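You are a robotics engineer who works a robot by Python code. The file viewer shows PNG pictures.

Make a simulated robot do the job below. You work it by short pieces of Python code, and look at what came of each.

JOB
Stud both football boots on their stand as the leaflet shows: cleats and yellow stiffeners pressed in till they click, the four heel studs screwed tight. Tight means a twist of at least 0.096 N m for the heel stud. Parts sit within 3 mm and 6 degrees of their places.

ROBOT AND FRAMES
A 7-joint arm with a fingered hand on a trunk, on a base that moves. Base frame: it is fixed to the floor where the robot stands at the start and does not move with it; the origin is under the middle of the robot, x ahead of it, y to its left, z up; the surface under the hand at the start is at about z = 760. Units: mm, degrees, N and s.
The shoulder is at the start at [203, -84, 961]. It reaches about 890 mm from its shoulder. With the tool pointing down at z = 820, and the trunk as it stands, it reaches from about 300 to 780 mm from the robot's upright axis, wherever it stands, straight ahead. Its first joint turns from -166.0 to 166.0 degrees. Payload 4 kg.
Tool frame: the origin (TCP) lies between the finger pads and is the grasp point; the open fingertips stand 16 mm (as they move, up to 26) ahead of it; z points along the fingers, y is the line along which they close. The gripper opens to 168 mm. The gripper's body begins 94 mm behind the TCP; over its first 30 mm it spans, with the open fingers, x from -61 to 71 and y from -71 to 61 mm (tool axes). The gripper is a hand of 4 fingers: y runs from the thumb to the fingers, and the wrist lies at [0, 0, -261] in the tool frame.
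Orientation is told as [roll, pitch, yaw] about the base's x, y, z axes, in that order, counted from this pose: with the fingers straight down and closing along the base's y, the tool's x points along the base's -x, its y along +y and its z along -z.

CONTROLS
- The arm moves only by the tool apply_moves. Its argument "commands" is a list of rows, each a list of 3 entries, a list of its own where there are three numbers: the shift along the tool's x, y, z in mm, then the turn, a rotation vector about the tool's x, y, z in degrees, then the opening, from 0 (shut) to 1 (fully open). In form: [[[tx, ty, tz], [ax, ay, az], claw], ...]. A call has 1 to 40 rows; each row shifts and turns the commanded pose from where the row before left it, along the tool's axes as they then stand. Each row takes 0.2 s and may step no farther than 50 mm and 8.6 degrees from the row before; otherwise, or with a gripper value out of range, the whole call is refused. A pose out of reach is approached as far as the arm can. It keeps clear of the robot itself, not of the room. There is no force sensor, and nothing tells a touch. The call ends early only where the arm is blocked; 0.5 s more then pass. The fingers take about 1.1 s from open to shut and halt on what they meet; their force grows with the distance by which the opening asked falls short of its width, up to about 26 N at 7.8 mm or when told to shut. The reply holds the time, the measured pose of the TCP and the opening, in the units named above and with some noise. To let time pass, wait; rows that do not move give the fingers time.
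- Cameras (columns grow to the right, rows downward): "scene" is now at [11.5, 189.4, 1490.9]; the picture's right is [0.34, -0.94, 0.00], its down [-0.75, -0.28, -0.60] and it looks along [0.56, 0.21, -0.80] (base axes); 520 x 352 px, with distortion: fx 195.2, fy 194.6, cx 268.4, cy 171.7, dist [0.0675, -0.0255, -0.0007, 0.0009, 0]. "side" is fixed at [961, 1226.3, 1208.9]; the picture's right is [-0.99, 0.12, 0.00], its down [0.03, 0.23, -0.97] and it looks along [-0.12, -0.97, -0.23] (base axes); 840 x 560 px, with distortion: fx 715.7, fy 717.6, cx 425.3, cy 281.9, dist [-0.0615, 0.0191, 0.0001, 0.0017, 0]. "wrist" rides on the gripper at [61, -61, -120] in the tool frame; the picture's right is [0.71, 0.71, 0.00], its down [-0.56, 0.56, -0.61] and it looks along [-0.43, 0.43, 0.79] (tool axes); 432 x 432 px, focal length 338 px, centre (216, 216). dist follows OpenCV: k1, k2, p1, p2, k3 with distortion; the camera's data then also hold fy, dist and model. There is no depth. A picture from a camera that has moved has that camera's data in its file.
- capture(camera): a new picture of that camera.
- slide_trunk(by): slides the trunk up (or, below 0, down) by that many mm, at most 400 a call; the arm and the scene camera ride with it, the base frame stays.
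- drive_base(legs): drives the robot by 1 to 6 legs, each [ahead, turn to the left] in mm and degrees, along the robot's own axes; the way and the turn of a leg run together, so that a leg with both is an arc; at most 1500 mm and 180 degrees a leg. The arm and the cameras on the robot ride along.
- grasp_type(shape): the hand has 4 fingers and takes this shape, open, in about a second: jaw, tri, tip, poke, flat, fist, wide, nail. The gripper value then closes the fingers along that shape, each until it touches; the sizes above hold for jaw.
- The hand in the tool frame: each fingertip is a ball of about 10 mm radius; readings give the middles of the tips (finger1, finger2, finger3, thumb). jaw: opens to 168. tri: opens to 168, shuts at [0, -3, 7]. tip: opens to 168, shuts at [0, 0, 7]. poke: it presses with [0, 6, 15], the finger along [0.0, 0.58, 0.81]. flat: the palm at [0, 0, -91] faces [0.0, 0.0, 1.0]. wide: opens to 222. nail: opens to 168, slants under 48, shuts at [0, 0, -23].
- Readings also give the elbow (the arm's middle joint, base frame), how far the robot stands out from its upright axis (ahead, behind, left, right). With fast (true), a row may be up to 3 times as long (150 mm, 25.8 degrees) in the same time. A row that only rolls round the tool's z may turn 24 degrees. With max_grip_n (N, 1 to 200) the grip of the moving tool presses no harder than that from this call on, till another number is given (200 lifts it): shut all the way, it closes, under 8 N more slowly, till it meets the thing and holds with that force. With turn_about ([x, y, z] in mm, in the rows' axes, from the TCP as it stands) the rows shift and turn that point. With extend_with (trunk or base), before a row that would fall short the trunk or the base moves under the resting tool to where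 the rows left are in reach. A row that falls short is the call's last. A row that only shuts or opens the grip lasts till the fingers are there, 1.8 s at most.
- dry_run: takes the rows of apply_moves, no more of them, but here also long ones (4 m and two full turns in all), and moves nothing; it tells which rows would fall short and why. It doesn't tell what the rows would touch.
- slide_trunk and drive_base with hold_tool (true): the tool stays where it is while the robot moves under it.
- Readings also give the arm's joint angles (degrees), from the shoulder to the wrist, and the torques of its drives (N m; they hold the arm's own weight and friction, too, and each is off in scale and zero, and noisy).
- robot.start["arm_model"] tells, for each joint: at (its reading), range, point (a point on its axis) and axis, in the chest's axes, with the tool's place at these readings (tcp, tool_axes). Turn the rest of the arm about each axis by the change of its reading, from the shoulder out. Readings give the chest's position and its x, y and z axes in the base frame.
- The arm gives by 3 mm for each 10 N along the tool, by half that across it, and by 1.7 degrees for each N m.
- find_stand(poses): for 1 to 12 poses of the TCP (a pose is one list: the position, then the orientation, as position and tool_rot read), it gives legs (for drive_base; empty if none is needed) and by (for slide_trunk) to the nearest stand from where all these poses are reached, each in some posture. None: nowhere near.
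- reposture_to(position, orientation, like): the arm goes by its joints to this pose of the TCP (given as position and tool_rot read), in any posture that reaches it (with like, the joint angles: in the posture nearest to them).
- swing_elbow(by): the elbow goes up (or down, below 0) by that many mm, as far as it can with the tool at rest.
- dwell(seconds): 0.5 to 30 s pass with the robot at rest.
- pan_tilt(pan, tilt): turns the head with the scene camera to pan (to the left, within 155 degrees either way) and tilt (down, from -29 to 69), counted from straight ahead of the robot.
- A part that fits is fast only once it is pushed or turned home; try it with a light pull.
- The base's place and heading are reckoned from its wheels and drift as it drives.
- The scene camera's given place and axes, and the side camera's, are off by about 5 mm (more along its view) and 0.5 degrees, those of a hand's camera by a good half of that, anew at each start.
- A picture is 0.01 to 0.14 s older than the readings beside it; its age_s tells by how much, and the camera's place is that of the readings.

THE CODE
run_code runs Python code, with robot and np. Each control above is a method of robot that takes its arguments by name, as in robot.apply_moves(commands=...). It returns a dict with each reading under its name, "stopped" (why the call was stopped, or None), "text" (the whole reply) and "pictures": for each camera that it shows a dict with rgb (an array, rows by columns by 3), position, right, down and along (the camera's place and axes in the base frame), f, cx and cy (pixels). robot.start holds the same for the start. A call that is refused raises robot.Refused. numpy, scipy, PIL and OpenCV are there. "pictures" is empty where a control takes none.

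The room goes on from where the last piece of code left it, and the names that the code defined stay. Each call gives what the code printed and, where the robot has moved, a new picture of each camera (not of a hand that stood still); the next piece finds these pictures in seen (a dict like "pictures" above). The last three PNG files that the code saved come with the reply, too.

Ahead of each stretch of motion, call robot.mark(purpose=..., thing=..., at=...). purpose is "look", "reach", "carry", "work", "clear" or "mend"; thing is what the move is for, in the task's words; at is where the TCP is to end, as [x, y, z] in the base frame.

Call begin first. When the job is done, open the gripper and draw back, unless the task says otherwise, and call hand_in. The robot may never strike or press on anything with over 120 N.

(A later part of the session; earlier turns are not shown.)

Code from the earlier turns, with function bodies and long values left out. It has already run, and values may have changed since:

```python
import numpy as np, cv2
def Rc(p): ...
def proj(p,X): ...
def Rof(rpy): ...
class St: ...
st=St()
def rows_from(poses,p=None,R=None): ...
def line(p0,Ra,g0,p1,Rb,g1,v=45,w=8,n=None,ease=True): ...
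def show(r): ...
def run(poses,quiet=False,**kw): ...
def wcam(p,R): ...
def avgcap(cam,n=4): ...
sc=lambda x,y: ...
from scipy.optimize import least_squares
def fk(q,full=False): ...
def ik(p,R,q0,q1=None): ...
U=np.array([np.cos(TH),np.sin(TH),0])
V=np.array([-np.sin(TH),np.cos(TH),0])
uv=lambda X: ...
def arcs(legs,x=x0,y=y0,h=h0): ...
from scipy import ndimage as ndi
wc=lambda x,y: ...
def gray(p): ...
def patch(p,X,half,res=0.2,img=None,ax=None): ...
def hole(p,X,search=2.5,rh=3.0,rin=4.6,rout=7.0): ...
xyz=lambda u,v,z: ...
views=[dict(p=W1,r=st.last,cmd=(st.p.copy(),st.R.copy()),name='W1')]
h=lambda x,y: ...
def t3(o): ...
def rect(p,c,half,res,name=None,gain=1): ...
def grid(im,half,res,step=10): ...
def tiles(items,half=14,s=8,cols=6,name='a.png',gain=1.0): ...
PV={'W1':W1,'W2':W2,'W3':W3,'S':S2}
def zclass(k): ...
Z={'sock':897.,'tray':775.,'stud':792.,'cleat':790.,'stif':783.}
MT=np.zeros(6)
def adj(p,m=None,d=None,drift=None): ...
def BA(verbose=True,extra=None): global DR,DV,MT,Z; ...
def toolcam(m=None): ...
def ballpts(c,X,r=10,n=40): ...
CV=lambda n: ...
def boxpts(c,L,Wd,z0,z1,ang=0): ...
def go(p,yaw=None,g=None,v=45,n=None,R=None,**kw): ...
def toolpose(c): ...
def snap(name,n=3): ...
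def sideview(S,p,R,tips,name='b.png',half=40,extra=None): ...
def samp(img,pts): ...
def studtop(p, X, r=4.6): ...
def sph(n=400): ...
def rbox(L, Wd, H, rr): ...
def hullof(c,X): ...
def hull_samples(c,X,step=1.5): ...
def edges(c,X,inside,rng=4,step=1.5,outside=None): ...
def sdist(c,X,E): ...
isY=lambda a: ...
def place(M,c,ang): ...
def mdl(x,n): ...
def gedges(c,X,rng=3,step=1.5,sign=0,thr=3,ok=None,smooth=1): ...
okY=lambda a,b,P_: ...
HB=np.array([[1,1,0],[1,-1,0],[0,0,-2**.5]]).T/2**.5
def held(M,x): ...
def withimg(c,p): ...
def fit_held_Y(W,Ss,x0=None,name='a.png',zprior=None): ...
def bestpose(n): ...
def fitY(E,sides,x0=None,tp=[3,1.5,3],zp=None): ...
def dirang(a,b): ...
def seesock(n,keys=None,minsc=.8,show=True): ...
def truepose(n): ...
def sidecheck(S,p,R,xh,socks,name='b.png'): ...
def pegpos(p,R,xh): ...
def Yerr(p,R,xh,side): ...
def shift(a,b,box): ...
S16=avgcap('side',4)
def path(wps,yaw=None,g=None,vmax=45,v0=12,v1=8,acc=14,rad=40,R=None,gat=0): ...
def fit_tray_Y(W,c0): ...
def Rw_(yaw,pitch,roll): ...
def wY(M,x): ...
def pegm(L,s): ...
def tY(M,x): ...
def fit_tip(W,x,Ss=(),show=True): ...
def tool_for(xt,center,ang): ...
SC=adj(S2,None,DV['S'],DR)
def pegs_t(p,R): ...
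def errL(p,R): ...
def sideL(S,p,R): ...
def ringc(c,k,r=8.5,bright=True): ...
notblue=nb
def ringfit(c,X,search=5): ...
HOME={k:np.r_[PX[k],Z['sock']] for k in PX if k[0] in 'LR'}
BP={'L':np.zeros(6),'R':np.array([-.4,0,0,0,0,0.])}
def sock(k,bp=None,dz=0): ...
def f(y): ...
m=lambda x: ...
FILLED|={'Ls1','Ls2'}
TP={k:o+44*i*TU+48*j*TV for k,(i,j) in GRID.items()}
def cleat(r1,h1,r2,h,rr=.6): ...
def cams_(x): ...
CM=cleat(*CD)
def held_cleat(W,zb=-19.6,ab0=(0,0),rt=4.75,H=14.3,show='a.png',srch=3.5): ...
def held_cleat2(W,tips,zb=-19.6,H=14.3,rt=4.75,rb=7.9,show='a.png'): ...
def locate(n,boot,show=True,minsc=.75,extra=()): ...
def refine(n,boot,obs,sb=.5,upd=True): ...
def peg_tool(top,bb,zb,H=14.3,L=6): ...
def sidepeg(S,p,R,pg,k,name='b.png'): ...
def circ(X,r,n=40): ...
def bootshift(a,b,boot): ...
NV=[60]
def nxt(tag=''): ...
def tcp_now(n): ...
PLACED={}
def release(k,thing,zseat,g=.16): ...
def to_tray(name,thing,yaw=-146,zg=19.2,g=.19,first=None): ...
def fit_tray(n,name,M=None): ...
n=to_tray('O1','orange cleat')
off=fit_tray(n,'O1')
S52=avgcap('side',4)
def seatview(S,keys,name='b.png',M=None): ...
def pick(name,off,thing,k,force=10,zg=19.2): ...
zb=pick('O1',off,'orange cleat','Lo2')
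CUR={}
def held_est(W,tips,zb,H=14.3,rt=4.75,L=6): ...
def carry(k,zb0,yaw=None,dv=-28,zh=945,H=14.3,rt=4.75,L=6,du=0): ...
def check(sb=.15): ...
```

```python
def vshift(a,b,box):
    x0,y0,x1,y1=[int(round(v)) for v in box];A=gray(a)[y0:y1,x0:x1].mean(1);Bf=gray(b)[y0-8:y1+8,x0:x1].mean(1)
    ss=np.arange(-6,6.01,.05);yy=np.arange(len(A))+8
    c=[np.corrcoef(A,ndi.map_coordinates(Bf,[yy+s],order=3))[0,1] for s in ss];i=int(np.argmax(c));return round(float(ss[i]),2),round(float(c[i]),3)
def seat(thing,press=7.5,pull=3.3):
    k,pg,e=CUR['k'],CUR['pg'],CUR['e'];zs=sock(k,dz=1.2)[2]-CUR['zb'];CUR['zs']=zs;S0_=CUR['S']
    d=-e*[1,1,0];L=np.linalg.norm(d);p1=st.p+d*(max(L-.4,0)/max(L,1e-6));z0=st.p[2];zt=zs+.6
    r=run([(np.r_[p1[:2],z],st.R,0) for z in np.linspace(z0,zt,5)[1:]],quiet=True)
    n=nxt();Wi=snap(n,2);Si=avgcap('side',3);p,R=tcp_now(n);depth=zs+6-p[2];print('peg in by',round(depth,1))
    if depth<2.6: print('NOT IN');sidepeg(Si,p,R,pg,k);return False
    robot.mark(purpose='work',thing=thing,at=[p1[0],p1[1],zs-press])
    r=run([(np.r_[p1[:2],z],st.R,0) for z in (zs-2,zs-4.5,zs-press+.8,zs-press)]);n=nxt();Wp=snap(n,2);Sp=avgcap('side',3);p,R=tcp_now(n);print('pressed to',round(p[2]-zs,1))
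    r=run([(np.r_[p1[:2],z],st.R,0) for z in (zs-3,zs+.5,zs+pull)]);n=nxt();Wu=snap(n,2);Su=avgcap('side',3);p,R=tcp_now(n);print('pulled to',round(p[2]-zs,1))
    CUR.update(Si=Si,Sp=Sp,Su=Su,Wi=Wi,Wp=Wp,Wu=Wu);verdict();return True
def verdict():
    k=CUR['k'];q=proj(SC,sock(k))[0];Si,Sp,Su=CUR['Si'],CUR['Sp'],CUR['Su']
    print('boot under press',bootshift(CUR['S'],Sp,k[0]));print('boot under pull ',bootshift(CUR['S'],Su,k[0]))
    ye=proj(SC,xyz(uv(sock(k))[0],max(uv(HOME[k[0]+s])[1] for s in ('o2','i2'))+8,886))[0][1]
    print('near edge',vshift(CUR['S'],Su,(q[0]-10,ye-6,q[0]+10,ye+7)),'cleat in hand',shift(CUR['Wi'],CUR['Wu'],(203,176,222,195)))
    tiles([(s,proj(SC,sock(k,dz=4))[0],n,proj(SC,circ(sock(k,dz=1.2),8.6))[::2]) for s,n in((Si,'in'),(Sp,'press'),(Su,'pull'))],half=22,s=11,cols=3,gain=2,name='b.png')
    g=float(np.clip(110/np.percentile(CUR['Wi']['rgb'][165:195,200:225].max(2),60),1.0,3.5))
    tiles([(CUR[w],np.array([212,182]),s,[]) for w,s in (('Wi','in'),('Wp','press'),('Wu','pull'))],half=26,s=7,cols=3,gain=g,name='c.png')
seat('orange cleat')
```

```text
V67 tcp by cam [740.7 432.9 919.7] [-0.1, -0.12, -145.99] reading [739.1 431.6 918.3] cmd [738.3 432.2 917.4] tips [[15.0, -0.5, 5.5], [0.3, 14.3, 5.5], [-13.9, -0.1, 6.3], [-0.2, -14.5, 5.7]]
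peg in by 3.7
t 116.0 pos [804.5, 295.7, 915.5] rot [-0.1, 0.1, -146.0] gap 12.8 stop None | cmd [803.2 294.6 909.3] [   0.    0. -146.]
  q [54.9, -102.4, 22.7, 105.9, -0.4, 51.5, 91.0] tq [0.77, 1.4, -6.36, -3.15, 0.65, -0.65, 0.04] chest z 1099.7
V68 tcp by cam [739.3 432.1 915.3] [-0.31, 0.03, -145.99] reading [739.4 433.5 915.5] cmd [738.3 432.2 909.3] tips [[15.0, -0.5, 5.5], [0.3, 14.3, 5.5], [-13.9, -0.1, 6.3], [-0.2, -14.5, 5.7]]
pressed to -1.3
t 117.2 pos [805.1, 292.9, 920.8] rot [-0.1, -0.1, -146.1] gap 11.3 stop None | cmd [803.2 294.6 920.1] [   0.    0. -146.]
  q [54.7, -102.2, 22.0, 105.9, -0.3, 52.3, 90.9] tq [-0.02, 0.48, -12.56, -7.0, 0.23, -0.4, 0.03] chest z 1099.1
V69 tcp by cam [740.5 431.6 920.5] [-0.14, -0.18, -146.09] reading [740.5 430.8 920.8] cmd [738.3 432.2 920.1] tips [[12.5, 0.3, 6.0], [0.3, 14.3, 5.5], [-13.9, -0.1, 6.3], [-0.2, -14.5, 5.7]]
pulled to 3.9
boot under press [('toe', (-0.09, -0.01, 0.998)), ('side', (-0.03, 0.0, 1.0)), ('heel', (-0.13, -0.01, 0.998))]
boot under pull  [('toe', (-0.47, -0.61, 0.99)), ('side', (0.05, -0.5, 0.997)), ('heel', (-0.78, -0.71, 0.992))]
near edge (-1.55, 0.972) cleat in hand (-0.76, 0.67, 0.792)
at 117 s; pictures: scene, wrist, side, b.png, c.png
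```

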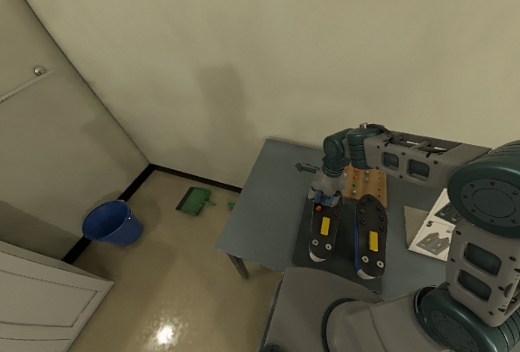

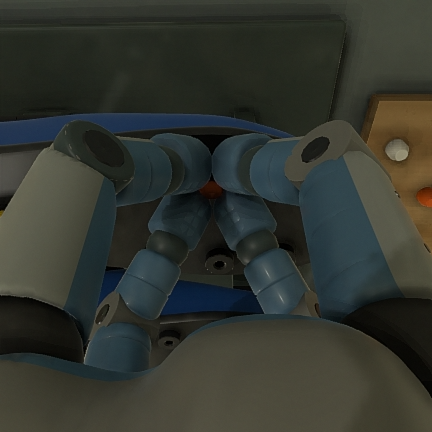

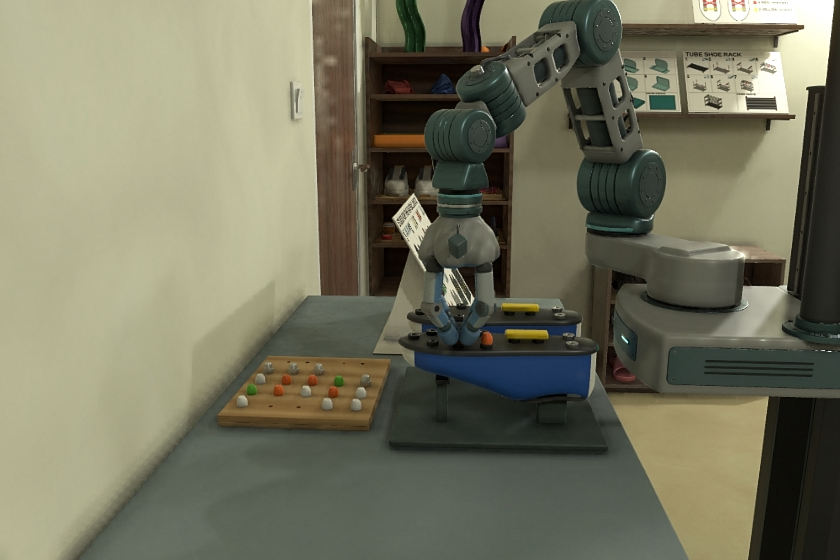

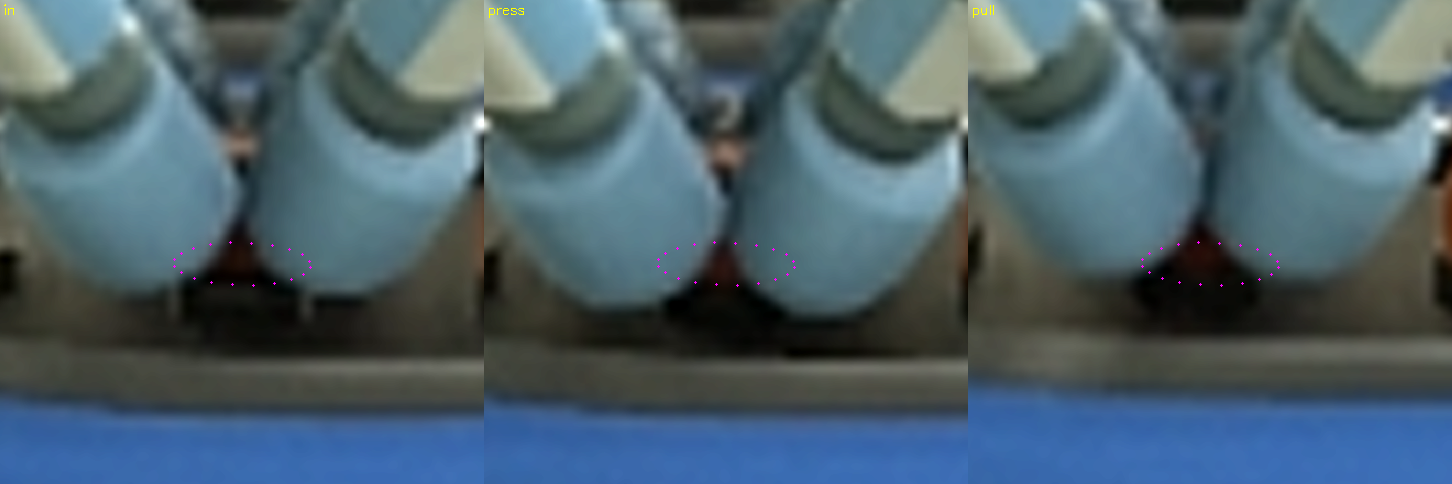

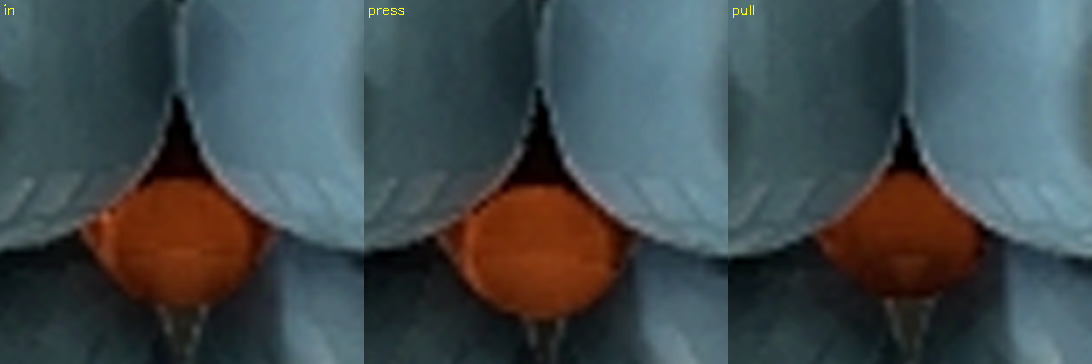

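```python
def release(thing,g=.16,gain=.8):
    k,zs=CUR['k'],CUR['zs'];p,R=tcp_now(views[-1]['name']);d=(HOME[k]-(p+R@CUR['pg']))*[1,1,0];print('socket off home',uv(-d)[:2])
    L=np.linalg.norm(d);d=d*(min(max(L-.6,0),3)*gain/max(L,1e-6));p0=st.p+d
    robot.mark(purpose='work',thing=thing,at=[p0[0],p0[1],zs-1.2])
    r=run([(np.r_[p0[:2],z],st.R,0) for z in (zs+1.8,zs,zs-1.2)],quiet=True)
    robot.mark(purpose='clear',thing=thing,at=(st.p+[0,0,22]).tolist())
    run([(st.p.copy(),st.R,g)],quiet=True);FILLED.add(k);PLACED[k]=thing
    BP[k[0]]*=.5
def fetch(name,thing,k,**kw):
    n=to_tray(name,thing,**kw);off=fit_tray(n,name);S=avgcap('side',4)
    print('L',bootshift(S16,S,'L'));print('R',bootshift(S16,S,'R'));seatview(S,list(PLACED)[-4:])
    return pick(name,off,thing,k)
release('orange cleat')
zb=fetch('O3','orange cleat','Lo3')
```

```text
socket off home [ 1.5 -3. ]
t 122.7 pos [1068.4, 140.6, 796.7] rot [-0.1, -0.1, -146.1] gap 30.8 stop None | cmd [1067.9  143.1  795.9] [   0.    0. -146.]
  q [30.6, -46.1, 66.5, 53.7, -0.1, 60.0, 58.8] tq [0.49, -0.15, -18.42, -6.25, 0.06, -0.06, 0.08] chest z 1099.4
V70 tcp by cam [1027.6  327.9  795.7] [-0.21, -0.24, -146.07] reading [1026.6  327.6  796.7] cmd [1025.7  330.   795.9] tips [[25.1, 0.7, 6.0], [-0.5, 25.9, 6.8], [-24.7, 0.2, 6.6], [0.2, -25.9, 7.2]]
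part - tcp [ -1.4   2.3 -19.5]
seen part - tcp [ -2.3   2.3 -19.5] 119
L [('toe', (-0.75, -0.01, 0.975)), ('side', (-0.08, 0.08, 0.995)), ('heel', (-0.67, -0.27, 0.987))]
R [('toe', (0.14, 0.14, 0.979)), ('side', (0.49, 0.09, 0.953)), ('heel', (-0.25, 1.35, 0.821))]
V71 tcp by cam [1026.6  330.8  796.3] [-0.13, -0.1, -146.16] reading [1025.2  329.3  796.9] cmd [1023.9  331.8  795.6] tips [[25.1, 0.7, 6.0], [-0.5, 25.9, 6.8], [-24.7, 0.2, 6.6], [0.2, -25.9, 7.2]]
seen part - tcp [ -0.5   0.1 -19.9] 117
V72 tcp by cam [1026.4  330.9  796.6] [-0.15, -0.13, -146.13] reading [1024.9  329.4  797.1] cmd [1023.9  331.8  795.6] tips [[14.1, -0.1, 7.8], [0.0, 13.3, 6.5], [-14.6, 0.0, 6.8], [-0.2, -13.9, 6.8]]
V73 tcp by cam [1026.   331.1  800.1] [-0.14, -0.26, -146.13] reading [1024.8  331.4  800. ] cmd [1023.9  331.8  799.6] tips [[14.3, -0.8, 6.0], [0.0, 13.3, 6.5], [-14.6, 0.0, 6.8], [-0.2, -13.9, 6.8]]
zb -20.03 slip px (-0.22, 0.45, 0.986)
at 126 s; pictures: scene, wrist, side, b.png, a.png, c.png
```

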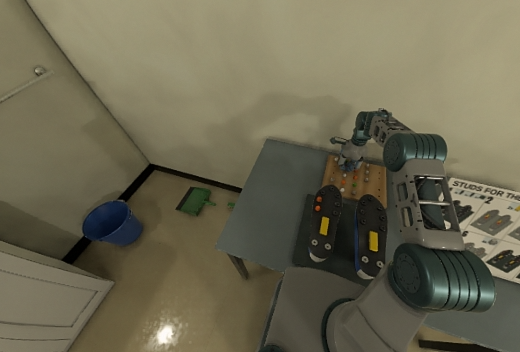

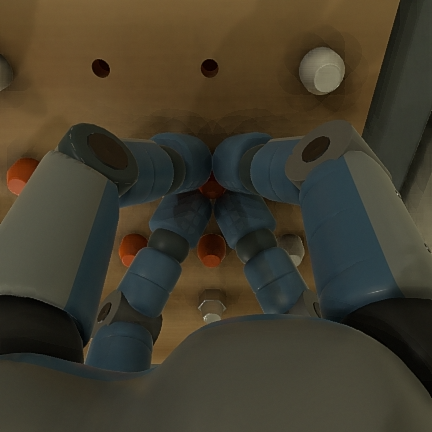

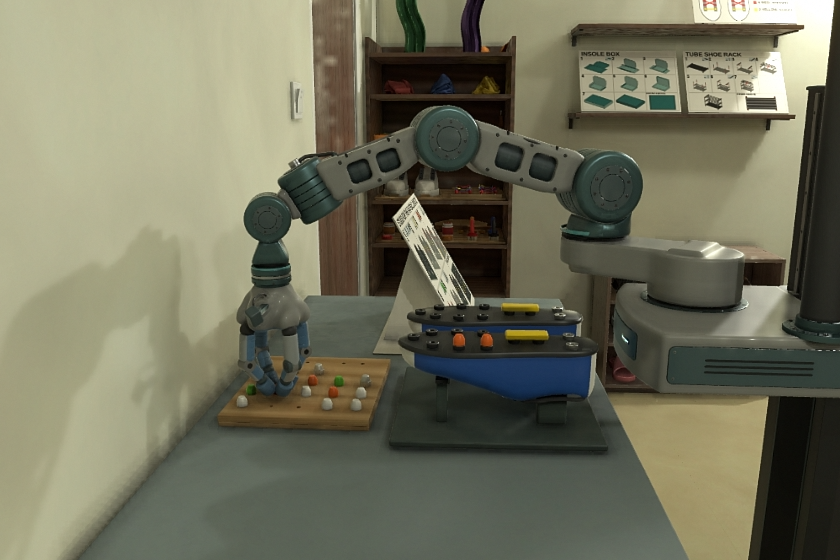

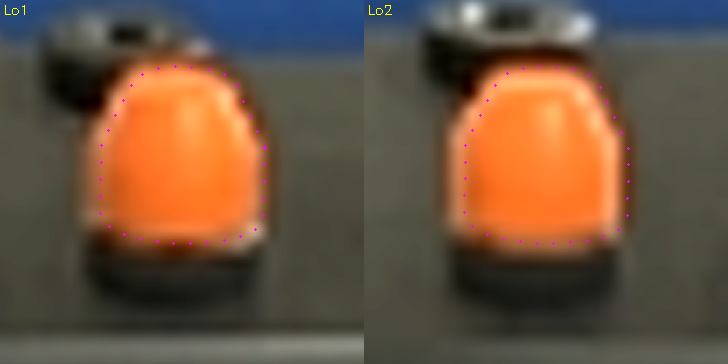

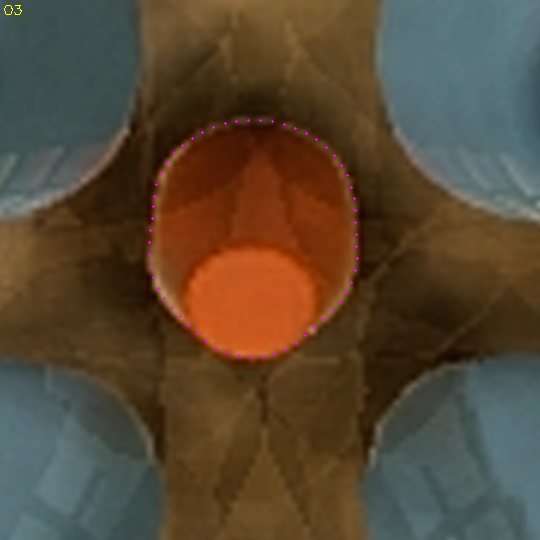

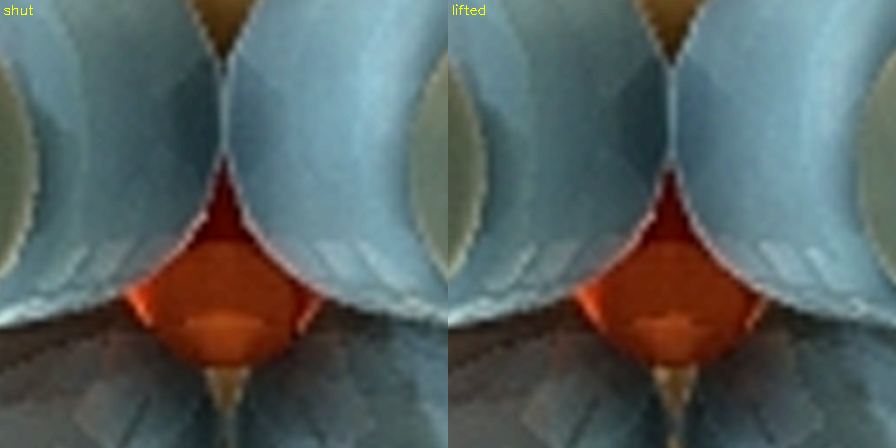

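```python
e=carry('Lo3',zb)
print(e)
```

```text
t 128.5 pos [835.6, 253.9, 945.8] rot [0.1, 0.0, -146.1] gap 7.4 stop None | cmd [834.1 252.8 945. ] [   0.    0. -146.]
  q [54.3, -94.4, 20.1, 102.6, -0.1, 57.4, 83.4] tq [-0.24, 0.79, -11.51, -6.6, -0.11, 0.07, 0.04] chest z 1097.9
V74 tcp by cam [776.8 398.2 945.4] [-0.03, -0.07, -146.09] reading [777.4 397.9 945.8] cmd [776.1 396.5 945. ] tips [[14.3, -0.8, 6.0], [0.0, 13.3, 6.5], [-14.6, 0.0, 6.8], [-0.2, -13.9, 6.8]]
   Lo3 0.93 [208.7  95.4] off [-0.58, 0.86]
 true tcp [777.2 397.8 945.7] boot [-0.01, -0.5, 0.0, -0.25, 0.0, -0.05]
fingers [-0.32, 0.11] top 0.28 0.06 base b 1.56
peg err [  0.8 -27.2  21.8]
t 129.7 pos [841.0, 277.9, 927.8] rot [0.0, -0.1, -146.1] gap 7.4 stop None | cmd [838.7 279.9 927. ] [   0.    0. -146.]
  q [51.3, -94.3, 23.4, 101.8, -0.2, 55.1, 86.4] tq [0.59, 0.5, -12.22, -5.93, -0.13, -0.08, 0.0] chest z 1097.9
V75 tcp by cam [780.  423.9 927.8] [-0.05, -0.17, -146.12] reading [778.5 422.4 927.8] cmd [775.9 424.  927. ] tips [[14.3, -0.8, 6.0], [0.0, 13.3, 6.5], [-14.6, 0.0, 6.8], [-0.2, -13.9, 6.8]]
 true tcp [779.3 423.1 927.8] boot [-0.01, -0.5, 0.0, -0.25, 0.0, -0.05]
peg err [ 2.8 -1.9  4. ]
[ 2.4 -2.3  4. ]
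at 130 s; pictures: scene, wrist, side, a.png, b.png
```

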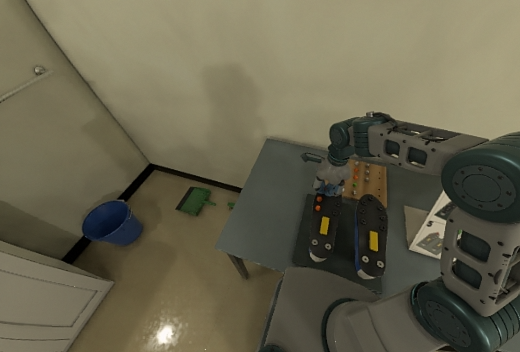

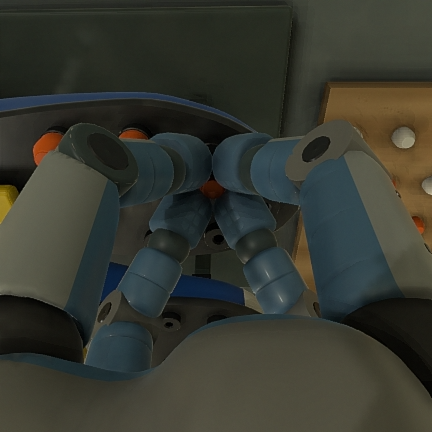

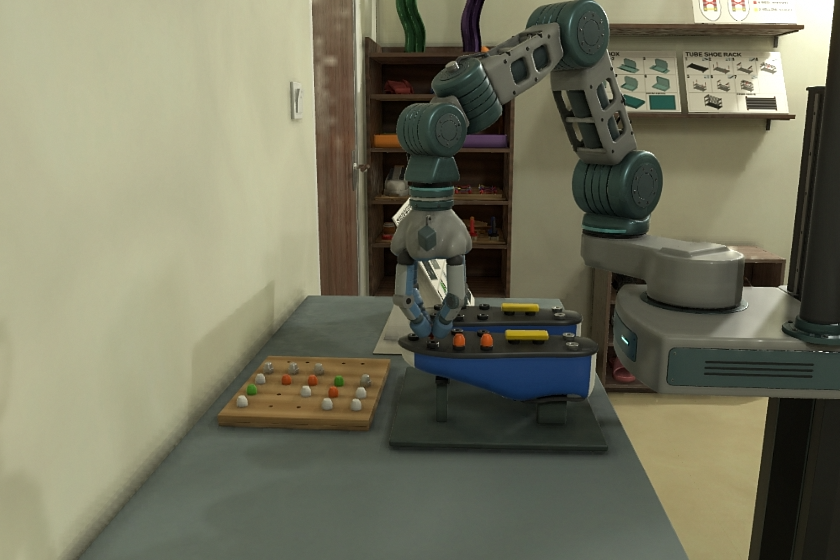

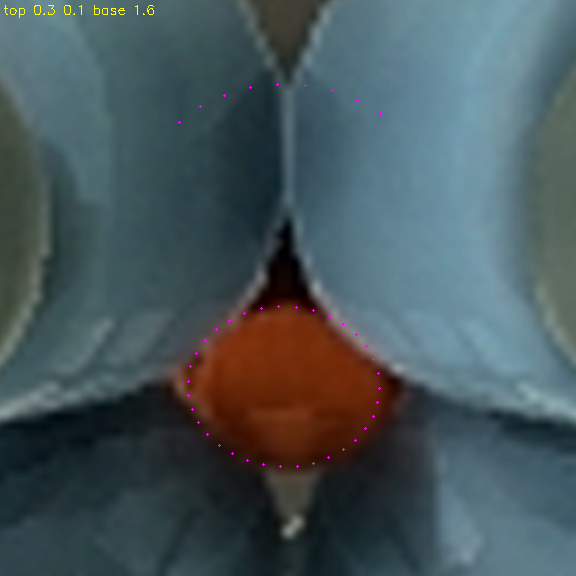

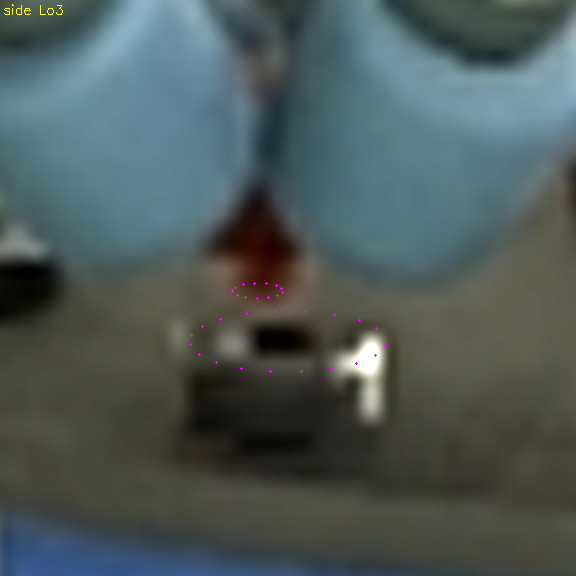

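```python
import inspect
def nudge(dead=.4,dz=-.7):
    e=CUR['e'];d=-e*[1,1,0];L=np.linalg.norm(d)
    run([(st.p+d*max(L-dead,0)/max(L,1e-6)+[0,0,dz],st.R,0)],quiet=True);return check()
e=nudge()
```

```text
V76 tcp by cam [776.3 425.  926.8] [-0.11, -0.16, -146.14] reading [775.5 424.9 927. ] cmd [773.5 425.6 926.3] tips [[14.3, -0.8, 6.0], [0.0, 13.3, 6.5], [-14.6, 0.0, 6.8], [-0.2, -13.9, 6.8]]
 true tcp [776.  424.9 926.9] boot [-0.01, -0.5, 0.0, -0.25, 0.0, -0.05]
peg err [-0.5 -0.1  3. ]
at 130 s; pictures: scene, wrist, side, b.png
```

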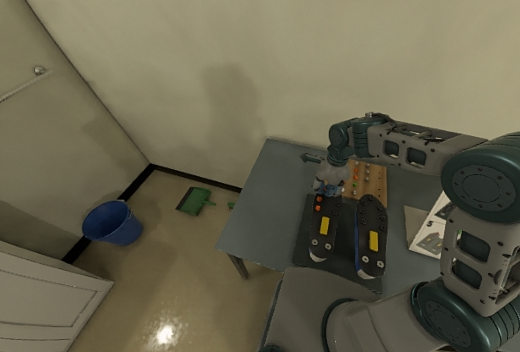

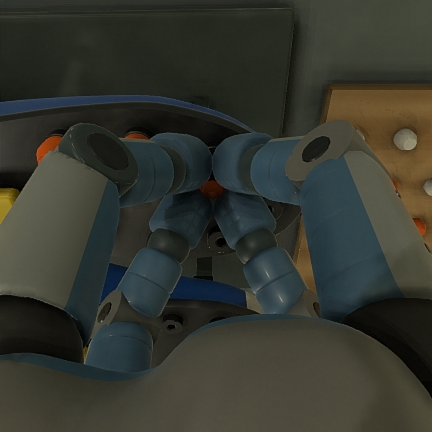

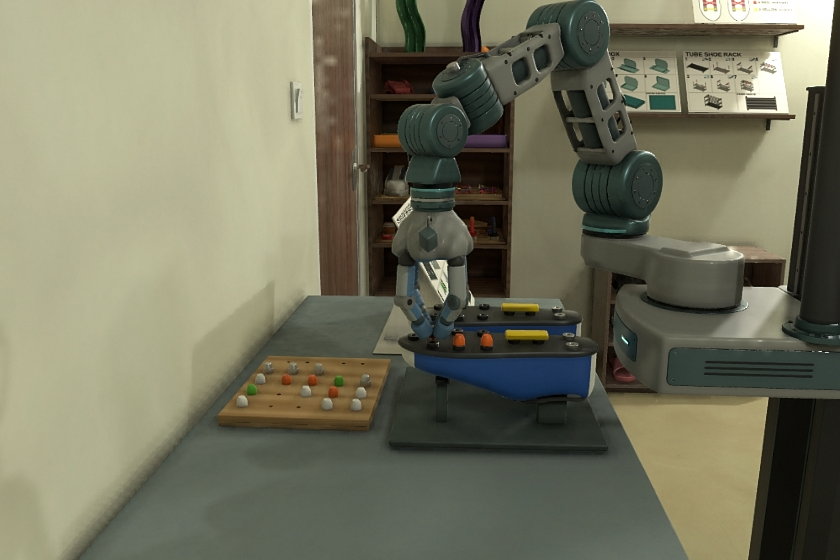

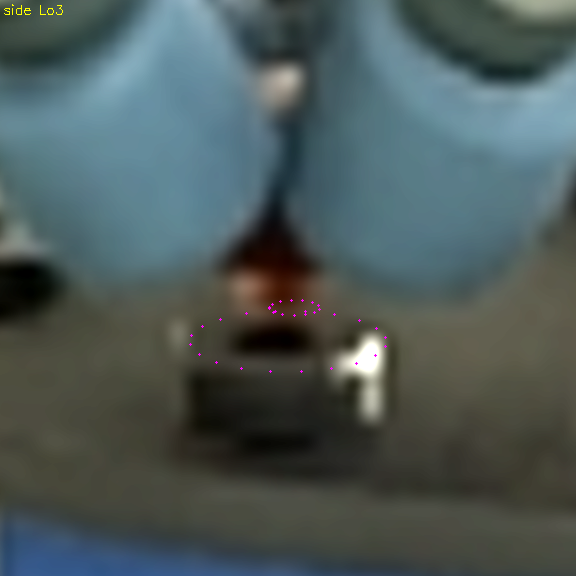

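```python
seat('orange cleat')
```

```text
V77 tcp by cam [774.9 424.1 920.4] [-0.1, -0.16, -146.14] reading [776.7 424.1 920.3] cmd [773.6 425.6 918.5] tips [[14.3, -0.8, 6.0], [0.0, 13.3, 6.5], [-14.6, 0.0, 6.8], [-0.2, -13.9, 6.8]]
peg in by 3.5
t 132.3 pos [838.6, 281.5, 917.6] rot [0.0, 0.2, -146.3] gap 8.0 stop None | cmd [836.7 281.9 910.4] [   0.    0. -146.]
  q [51.3, -94.9, 24.2, 102.9, -0.1, 52.8, 87.0] tq [-0.14, -0.44, -6.66, -1.86, -0.28, 0.02, 0.05] chest z 1098.1
V78 tcp by cam [775.4 424.3 917.8] [-0.04, 0.19, -146.2] reading [775.5 425.6 917.6] cmd [773.6 425.6 910.4] tips [[14.3, -0.8, 6.0], [0.0, 13.3, 6.5], [-14.8, 0.3, 5.5], [-0.2, -13.9, 6.8]]
pressed to -0.2
t 133.4 pos [837.2, 279.9, 921.8] rot [-0.1, -0.2, -146.1] gap 7.9 stop None | cmd [836.7 281.9 921.2] [   0.    0. -146.]
  q [51.1, -94.5, 23.6, 102.7, -0.2, 53.9, 86.9] tq [-0.18, 0.28, -12.73, -6.83, -0.01, 0.0, 0.05] chest z 1097.8
V79 tcp by cam [776.1 423.8 921.9] [-0.07, -0.2, -146.15] reading [774.4 423.7 921.8] cmd [773.6 425.6 921.2] tips [[13.9, 0.1, 6.3], [0.0, 13.3, 6.5], [-13.0, 0.0, 5.9], [-0.9, -13.0, 7.0]]
pulled to 4.0
boot under press [('toe', (0.49, 0.16, 0.947)), ('side', (0.01, -0.16, 0.999)), ('heel', (0.77, 0.29, 0.995))]
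boot under pull  [('toe', (0.58, -1.42, 0.955)), ('side', (0.16, -1.21, 0.99)), ('heel', (0.41, 0.08, 0.992))]
near edge (-2.15, 0.991) cleat in hand (0.55, -1.44, 0.952)
at 133 s; pictures: scene, wrist, side, b.png, c.png
```

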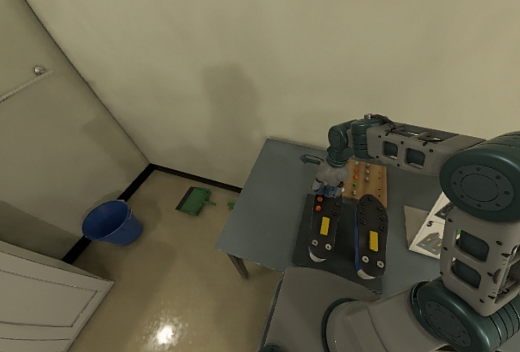

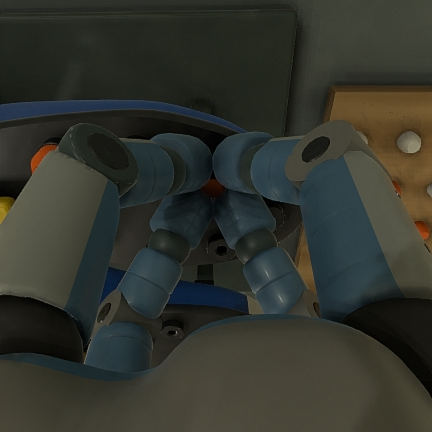

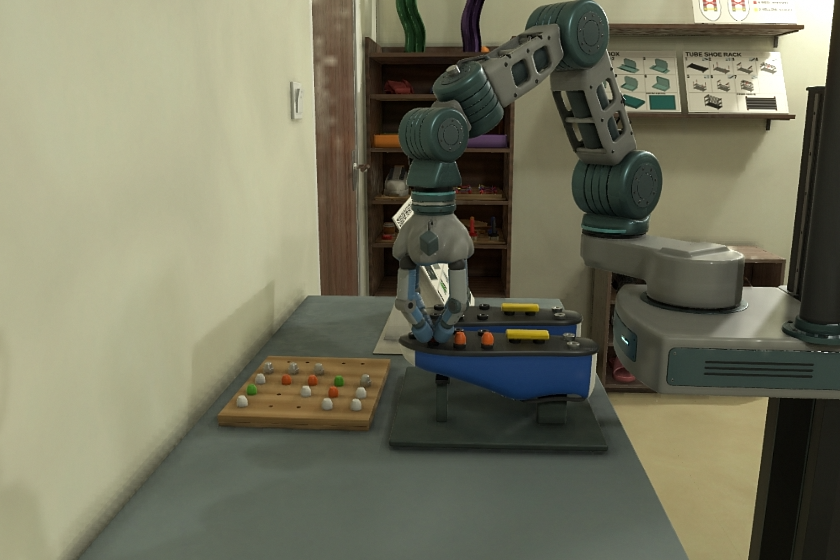

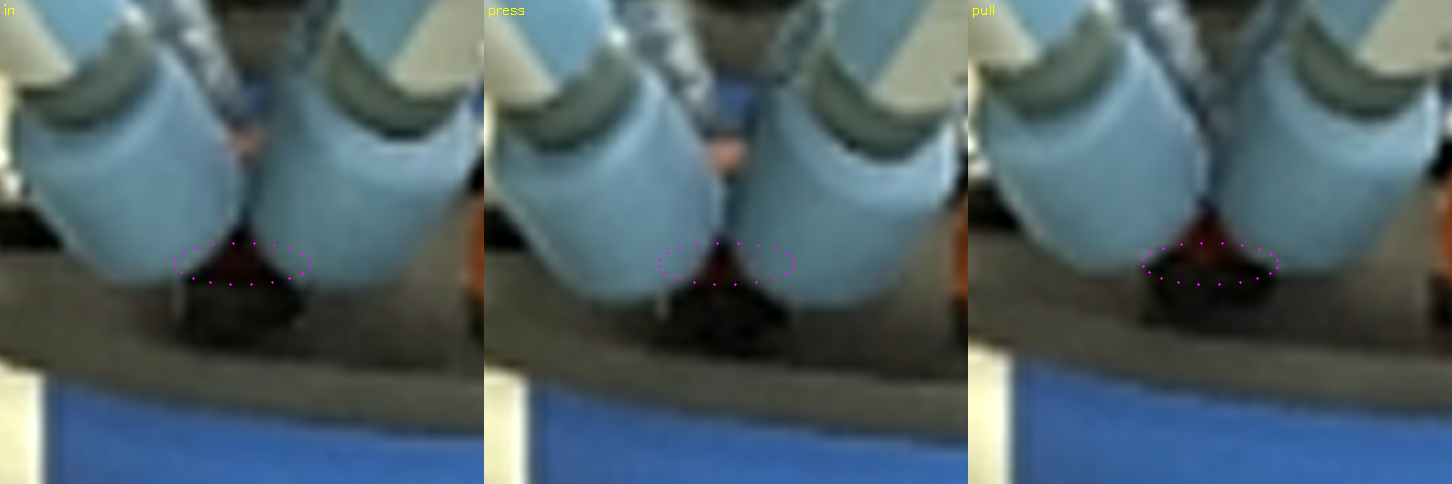

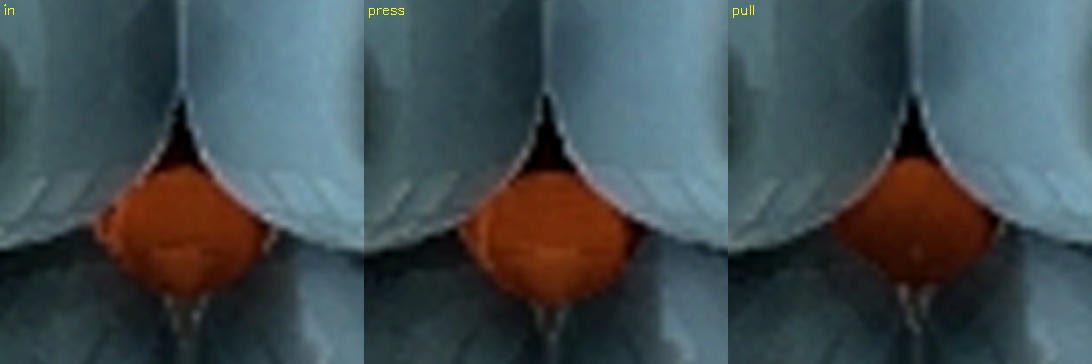

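```python
def to_tray(name,thing,yaw=-146,zg=19.2,g=.19,comp=(-1.9,1.6)):
    T=TP[name]+comp[0]*U+comp[1]*V;p0=st.p.copy();pu=uv(p0);tu=uv(T)
    robot.mark(purpose='reach',thing=thing,at=(TP[name]+[0,0,zg]).tolist())
    wps=[p0+[0,0,34],xyz(min(895,tu[0]),pu[1]+(tu[1]-pu[1])*np.clip((895-pu[0])/(tu[0]-pu[0]),0,1),952),T+[0,0,95 if tu[0]>960 else 120],T+[0,0,zg]]
    if tu[0]<900: wps=[wps[0],np.r_[T[:2],952],T+[0,0,zg]]
    ps=path(wps,yaw=yaw,v0=8,v1=3,acc=9,rad=45,g=g,gat=3)
    d=robot.dry_run(commands=rows_from(ps))['text']
    if not d.startswith('every'): print(d);return None
    r=run(ps);n=nxt();W=snap(n)
    p,R=tcp_now(n);print('part - tcp',uv(TP[name]-p));return n
print(U,V)
release('orange cleat'); zb=fetch('O4','orange cleat','Ro1')
```

```text
[ 1.  -0.2  0. ] [0.2 1.  0. ]
socket off home [-1.2 -2.1]
t 138.5 pos [980.0, 162.1, 796.8] rot [-0.1, -0.2, -146.1] gap 30.2 stop None | cmd [980.  162.1 795.9] [   0.    0. -146.]
  q [46.3, -68.2, 54.8, 77.2, -0.1, 48.3, 65.2] tq [0.25, 0.23, -15.54, -5.25, -0.15, -0.2, 0.07] chest z 1099.9
V80 tcp by cam [937.4 335.2 795.6] [-0.13, -0.14, -146.08] reading [935.8 333.1 796.8] cmd [935.8 333.  795.9] tips [[24.9, -0.4, 7.5], [-0.1, 25.3, 6.8], [-24.8, 0.1, 6.8], [-0.6, -24.9, 6.5]]
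part - tcp [  1.1  -2.7 -19.5]
seen part - tcp [  1.1  -2.1 -19.5] 117
L [('toe', (-1.1, 0.41, 0.956)), ('side', (-0.17, 0.52, 0.993)), ('heel', (-0.56, -0.13, 0.988))]
R [('toe', (0.16, 0.29, 0.966)), ('side', (0.23, 0.11, 0.959)), ('heel', (-0.13, 0.73, 0.911))]
V81 tcp by cam [938.3 332.  795.1] [-0.11, -0.15, -146.11] reading [936.4 331.5 795.5] cmd [936.6 331.5 795.7] tips [[24.9, -0.4, 7.5], [0.6, 24.9, 6.9], [-24.8, 0.1, 6.8], [0.5, -25.1, 6.7]]
seen part - tcp [ -0.2  -0.7 -18.6] 119
V82 tcp by cam [938.5 331.6 795.1] [-0.12, -0.18, -146.16] reading [936.6 331.  795.5] cmd [936.6 331.5 795.7] tips [[15.2, -0.1, 6.6], [0.4, 14.5, 6.3], [-14.0, 0.3, 7.3], [-0.4, -15.0, 5.4]]
V83 tcp by cam [937.2 332.8 798.6] [-0.13, -0.19, -146.15] reading [938.7 332.1 799.2] cmd [936.6 331.5 799.7] tips [[15.2, -0.1, 6.6], [0.4, 14.5, 6.3], [-14.0, 0.3, 7.3], [-0.4, -15.0, 5.4]]
zb -18.62 slip px (0.05, -0.05, 0.993)
at 142 s; pictures: scene, wrist, side, b.png, a.png, c.png
```

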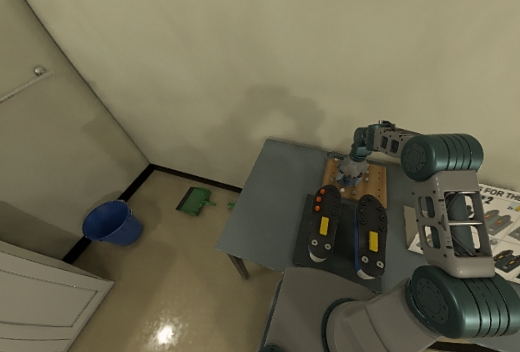

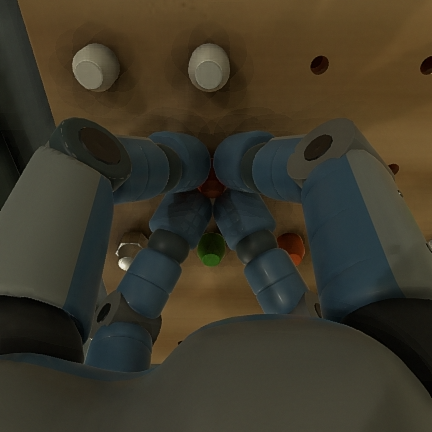

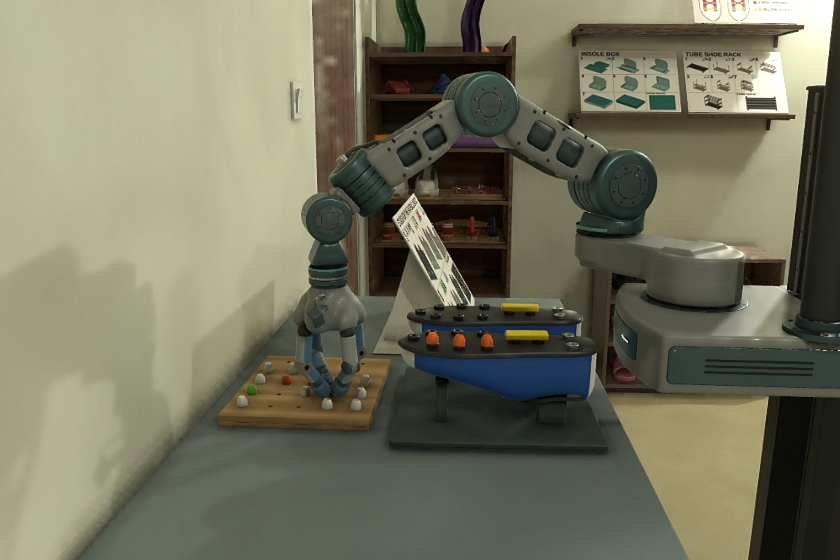

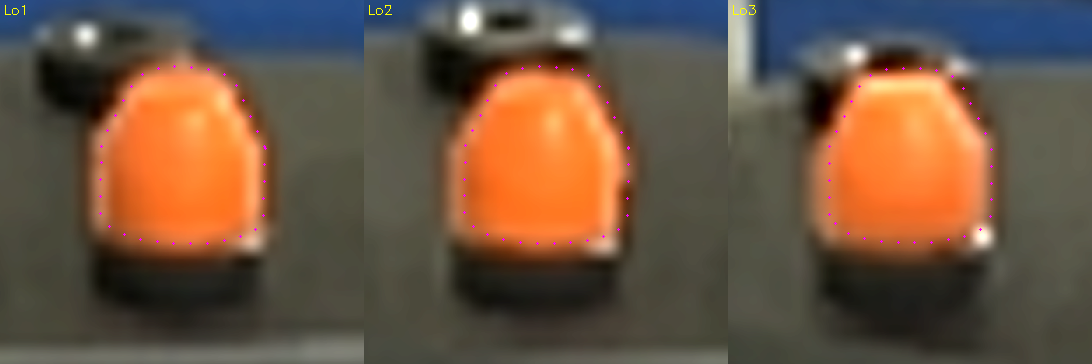

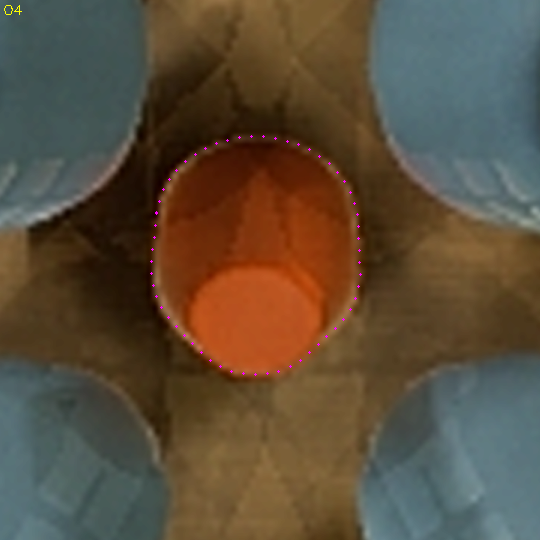

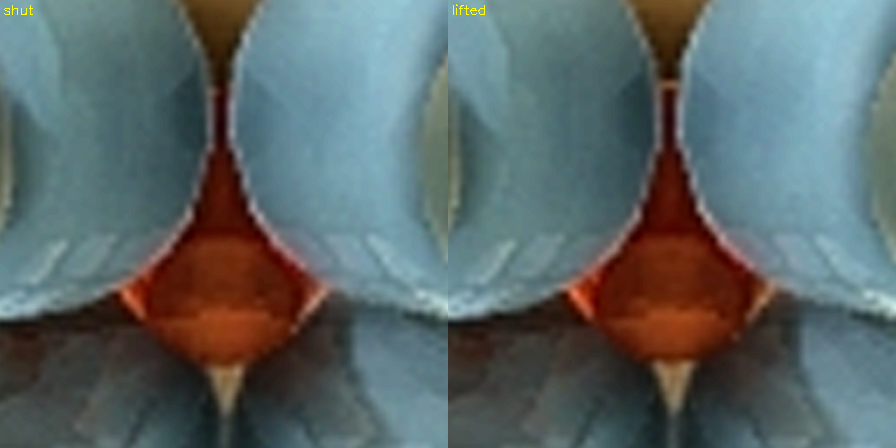

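```python
e=carry('Ro1',zb)
print(e)
```

```text
t 144.8 pos [723.3, 66.5, 944.9] rot [-0.1, -0.1, -146.1] gap 12.4 stop None | cmd [722.4  65.6 945. ] [   0.    0. -146.]
  q [80.5, -93.5, 4.5, 123.8, -0.1, 51.8, 56.3] tq [-0.24, 0.33, -8.0, -6.18, 0.04, 0.09, 0.07] chest z 1095.8
V84 tcp by cam [700.8 193.8 944.8] [-0.09, -0.15, -146.07] reading [700.1 193.5 944.9] cmd [699.4 192.5 945. ] tips [[15.2, -0.1, 6.6], [0.4, 14.5, 6.3], [-13.6, -0.3, 6.2], [-0.4, -15.0, 5.4]]
   Ro1 0.87 [208.4  95.5] off [-0.06, 0.74]
   Ro2 0.9 [284.5  97. ] off [-0.55, 0.43]
   Ro3 0.89 [362.9  79.4] off [-1.03, 0.69]
 true tcp [700.8 193.6 945.7] boot [-0.74, 0.11, 0.0, -0.03, 0.0, 0.09]
fingers [0.39, 0.74] top -0.11 1.09 base b 0.49
peg err [  1.2 -26.1  23.3]
t 146.4 pos [727.4, 92.2, 925.0] rot [-0.1, -0.2, -146.1] gap 12.3 stop None | cmd [726.6  91.5 925.5] [   0.    0. -146.]
  q [78.0, -95.9, 6.7, 125.7, -0.1, 47.8, 61.3] tq [0.22, 0.38, -8.6, -5.89, -0.09, 0.01, 0.02] chest z 1095.8
V85 tcp by cam [699.5 219.2 925.9] [-0.23, -0.12, -146.11] reading [699.6 219.6 925. ] cmd [698.9 218.7 925.5] tips [[15.2, -0.1, 6.6], [0.4, 14.5, 6.3], [-13.6, -0.3, 6.2], [-0.4, -15.0, 5.4]]
   Ri1 0.89 [216.5  24.3] off [-0.76, -0.46]
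   Ri3 0.89 [410.   22.2] off [-0.96, -0.35]
 true tcp [700.2 219.7 926. ] boot [-0.8, 0.08, 0.0, -0.02, 0.0, 0.08]
peg err [0.7 0.  3.7]
[ 0.7 -0.1  3.7]
at 146 s; pictures: scene, wrist, side, a.png, b.png
```

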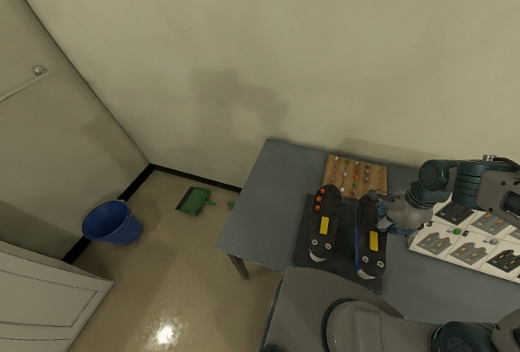

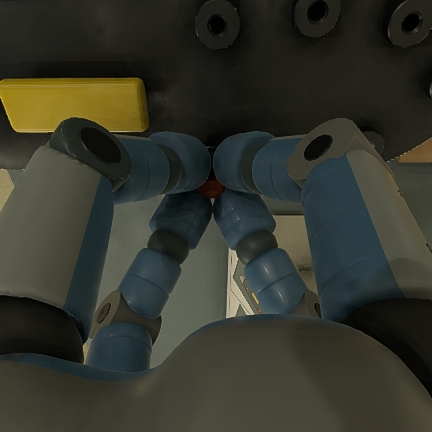

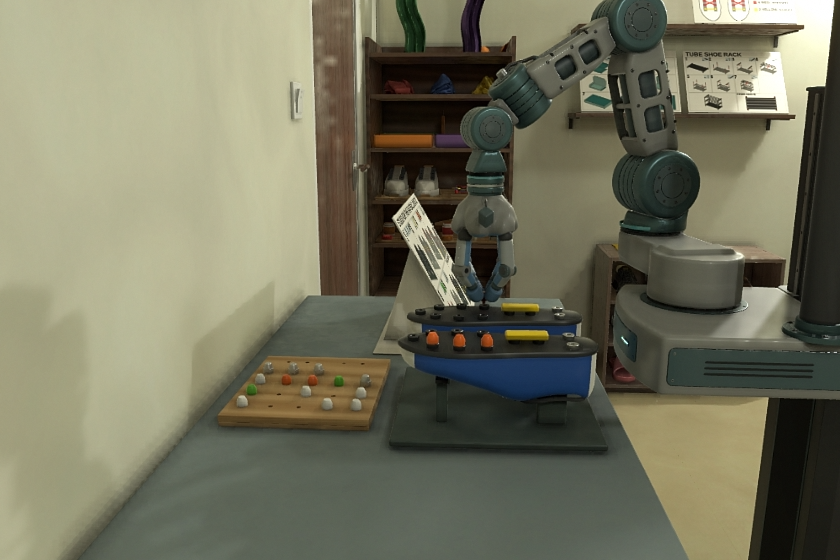

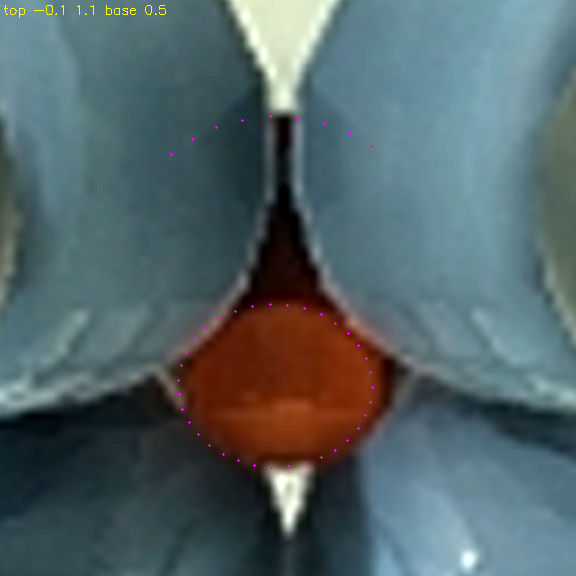

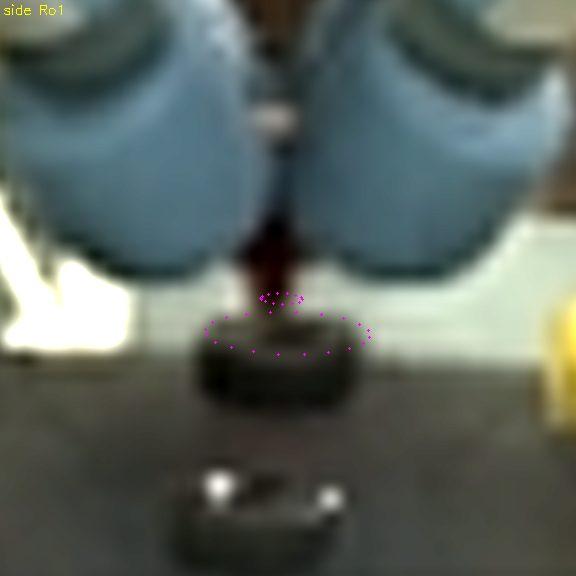

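```python
seat('orange cleat')
```

```text
V86 tcp by cam [699.6 218.1 919.2] [-0.22, -0.16, -146.11] reading [700.  217.5 918. ] cmd [698.6 218.7 916.9] tips [[13.6, -0.1, 7.3], [0.4, 14.5, 6.3], [-14.4, 0.1, 7.5], [-0.4, -15.0, 5.4]]
peg in by 3.7
t 148.9 pos [726.5, 91.9, 916.1] rot [-0.1, 0.0, -146.3] gap 13.0 stop None | cmd [726.3  91.6 908.8] [   0.    0. -146.]
  q [77.9, -95.7, 7.9, 126.7, -0.1, 45.5, 61.1] tq [-0.25, 0.05, -3.4, -1.98, -0.18, -0.41, 0.03] chest z 1096.6
V87 tcp by cam [699.9 219.  916.2] [-0.06, 0.0, -146.11] reading [698.7 219.1 916.1] cmd [698.6 218.7 908.8] tips [[14.3, -0.4, 5.9], [0.2, 13.2, 5.2], [-13.2, 0.6, 6.0], [-0.1, -14.0, 5.7]]
pressed to -0.2
t 149.8 pos [728.4, 91.7, 918.7] rot [-0.2, -0.2, -146.1] gap 12.6 stop None | cmd [726.3  91.6 919.6] [   0.    0. -146.]
  q [77.6, -95.4, 7.5, 126.4, -0.1, 46.4, 61.2] tq [-0.12, 0.57, -9.07, -6.48, 0.28, -0.12, 0.06] chest z 1096.6
V88 tcp by cam [700.4 218.8 918.4] [-0.2, -0.22, -146.11] reading [700.6 219.2 918.7] cmd [698.6 218.7 919.6] tips [[14.5, 0.6, 5.9], [0.2, 13.2, 5.2], [-13.1, 0.2, 6.2], [-0.2, -15.6, 6.4]]
pulled to 2.2
boot under press [('toe', (-0.2, -0.79, 0.992)), ('side', None), ('heel', (-0.36, -0.62, 0.984))]
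boot under pull  [('toe', (-0.92, -0.6, 0.994)), ('side', (0.68, -0.48, 0.869)), ('heel', (-1.0, -0.26, 0.989))]
near edge (-0.55, 0.968) cleat in hand (0.28, -0.06, 0.909)
at 150 s; pictures: scene, wrist, side, b.png, c.png
```

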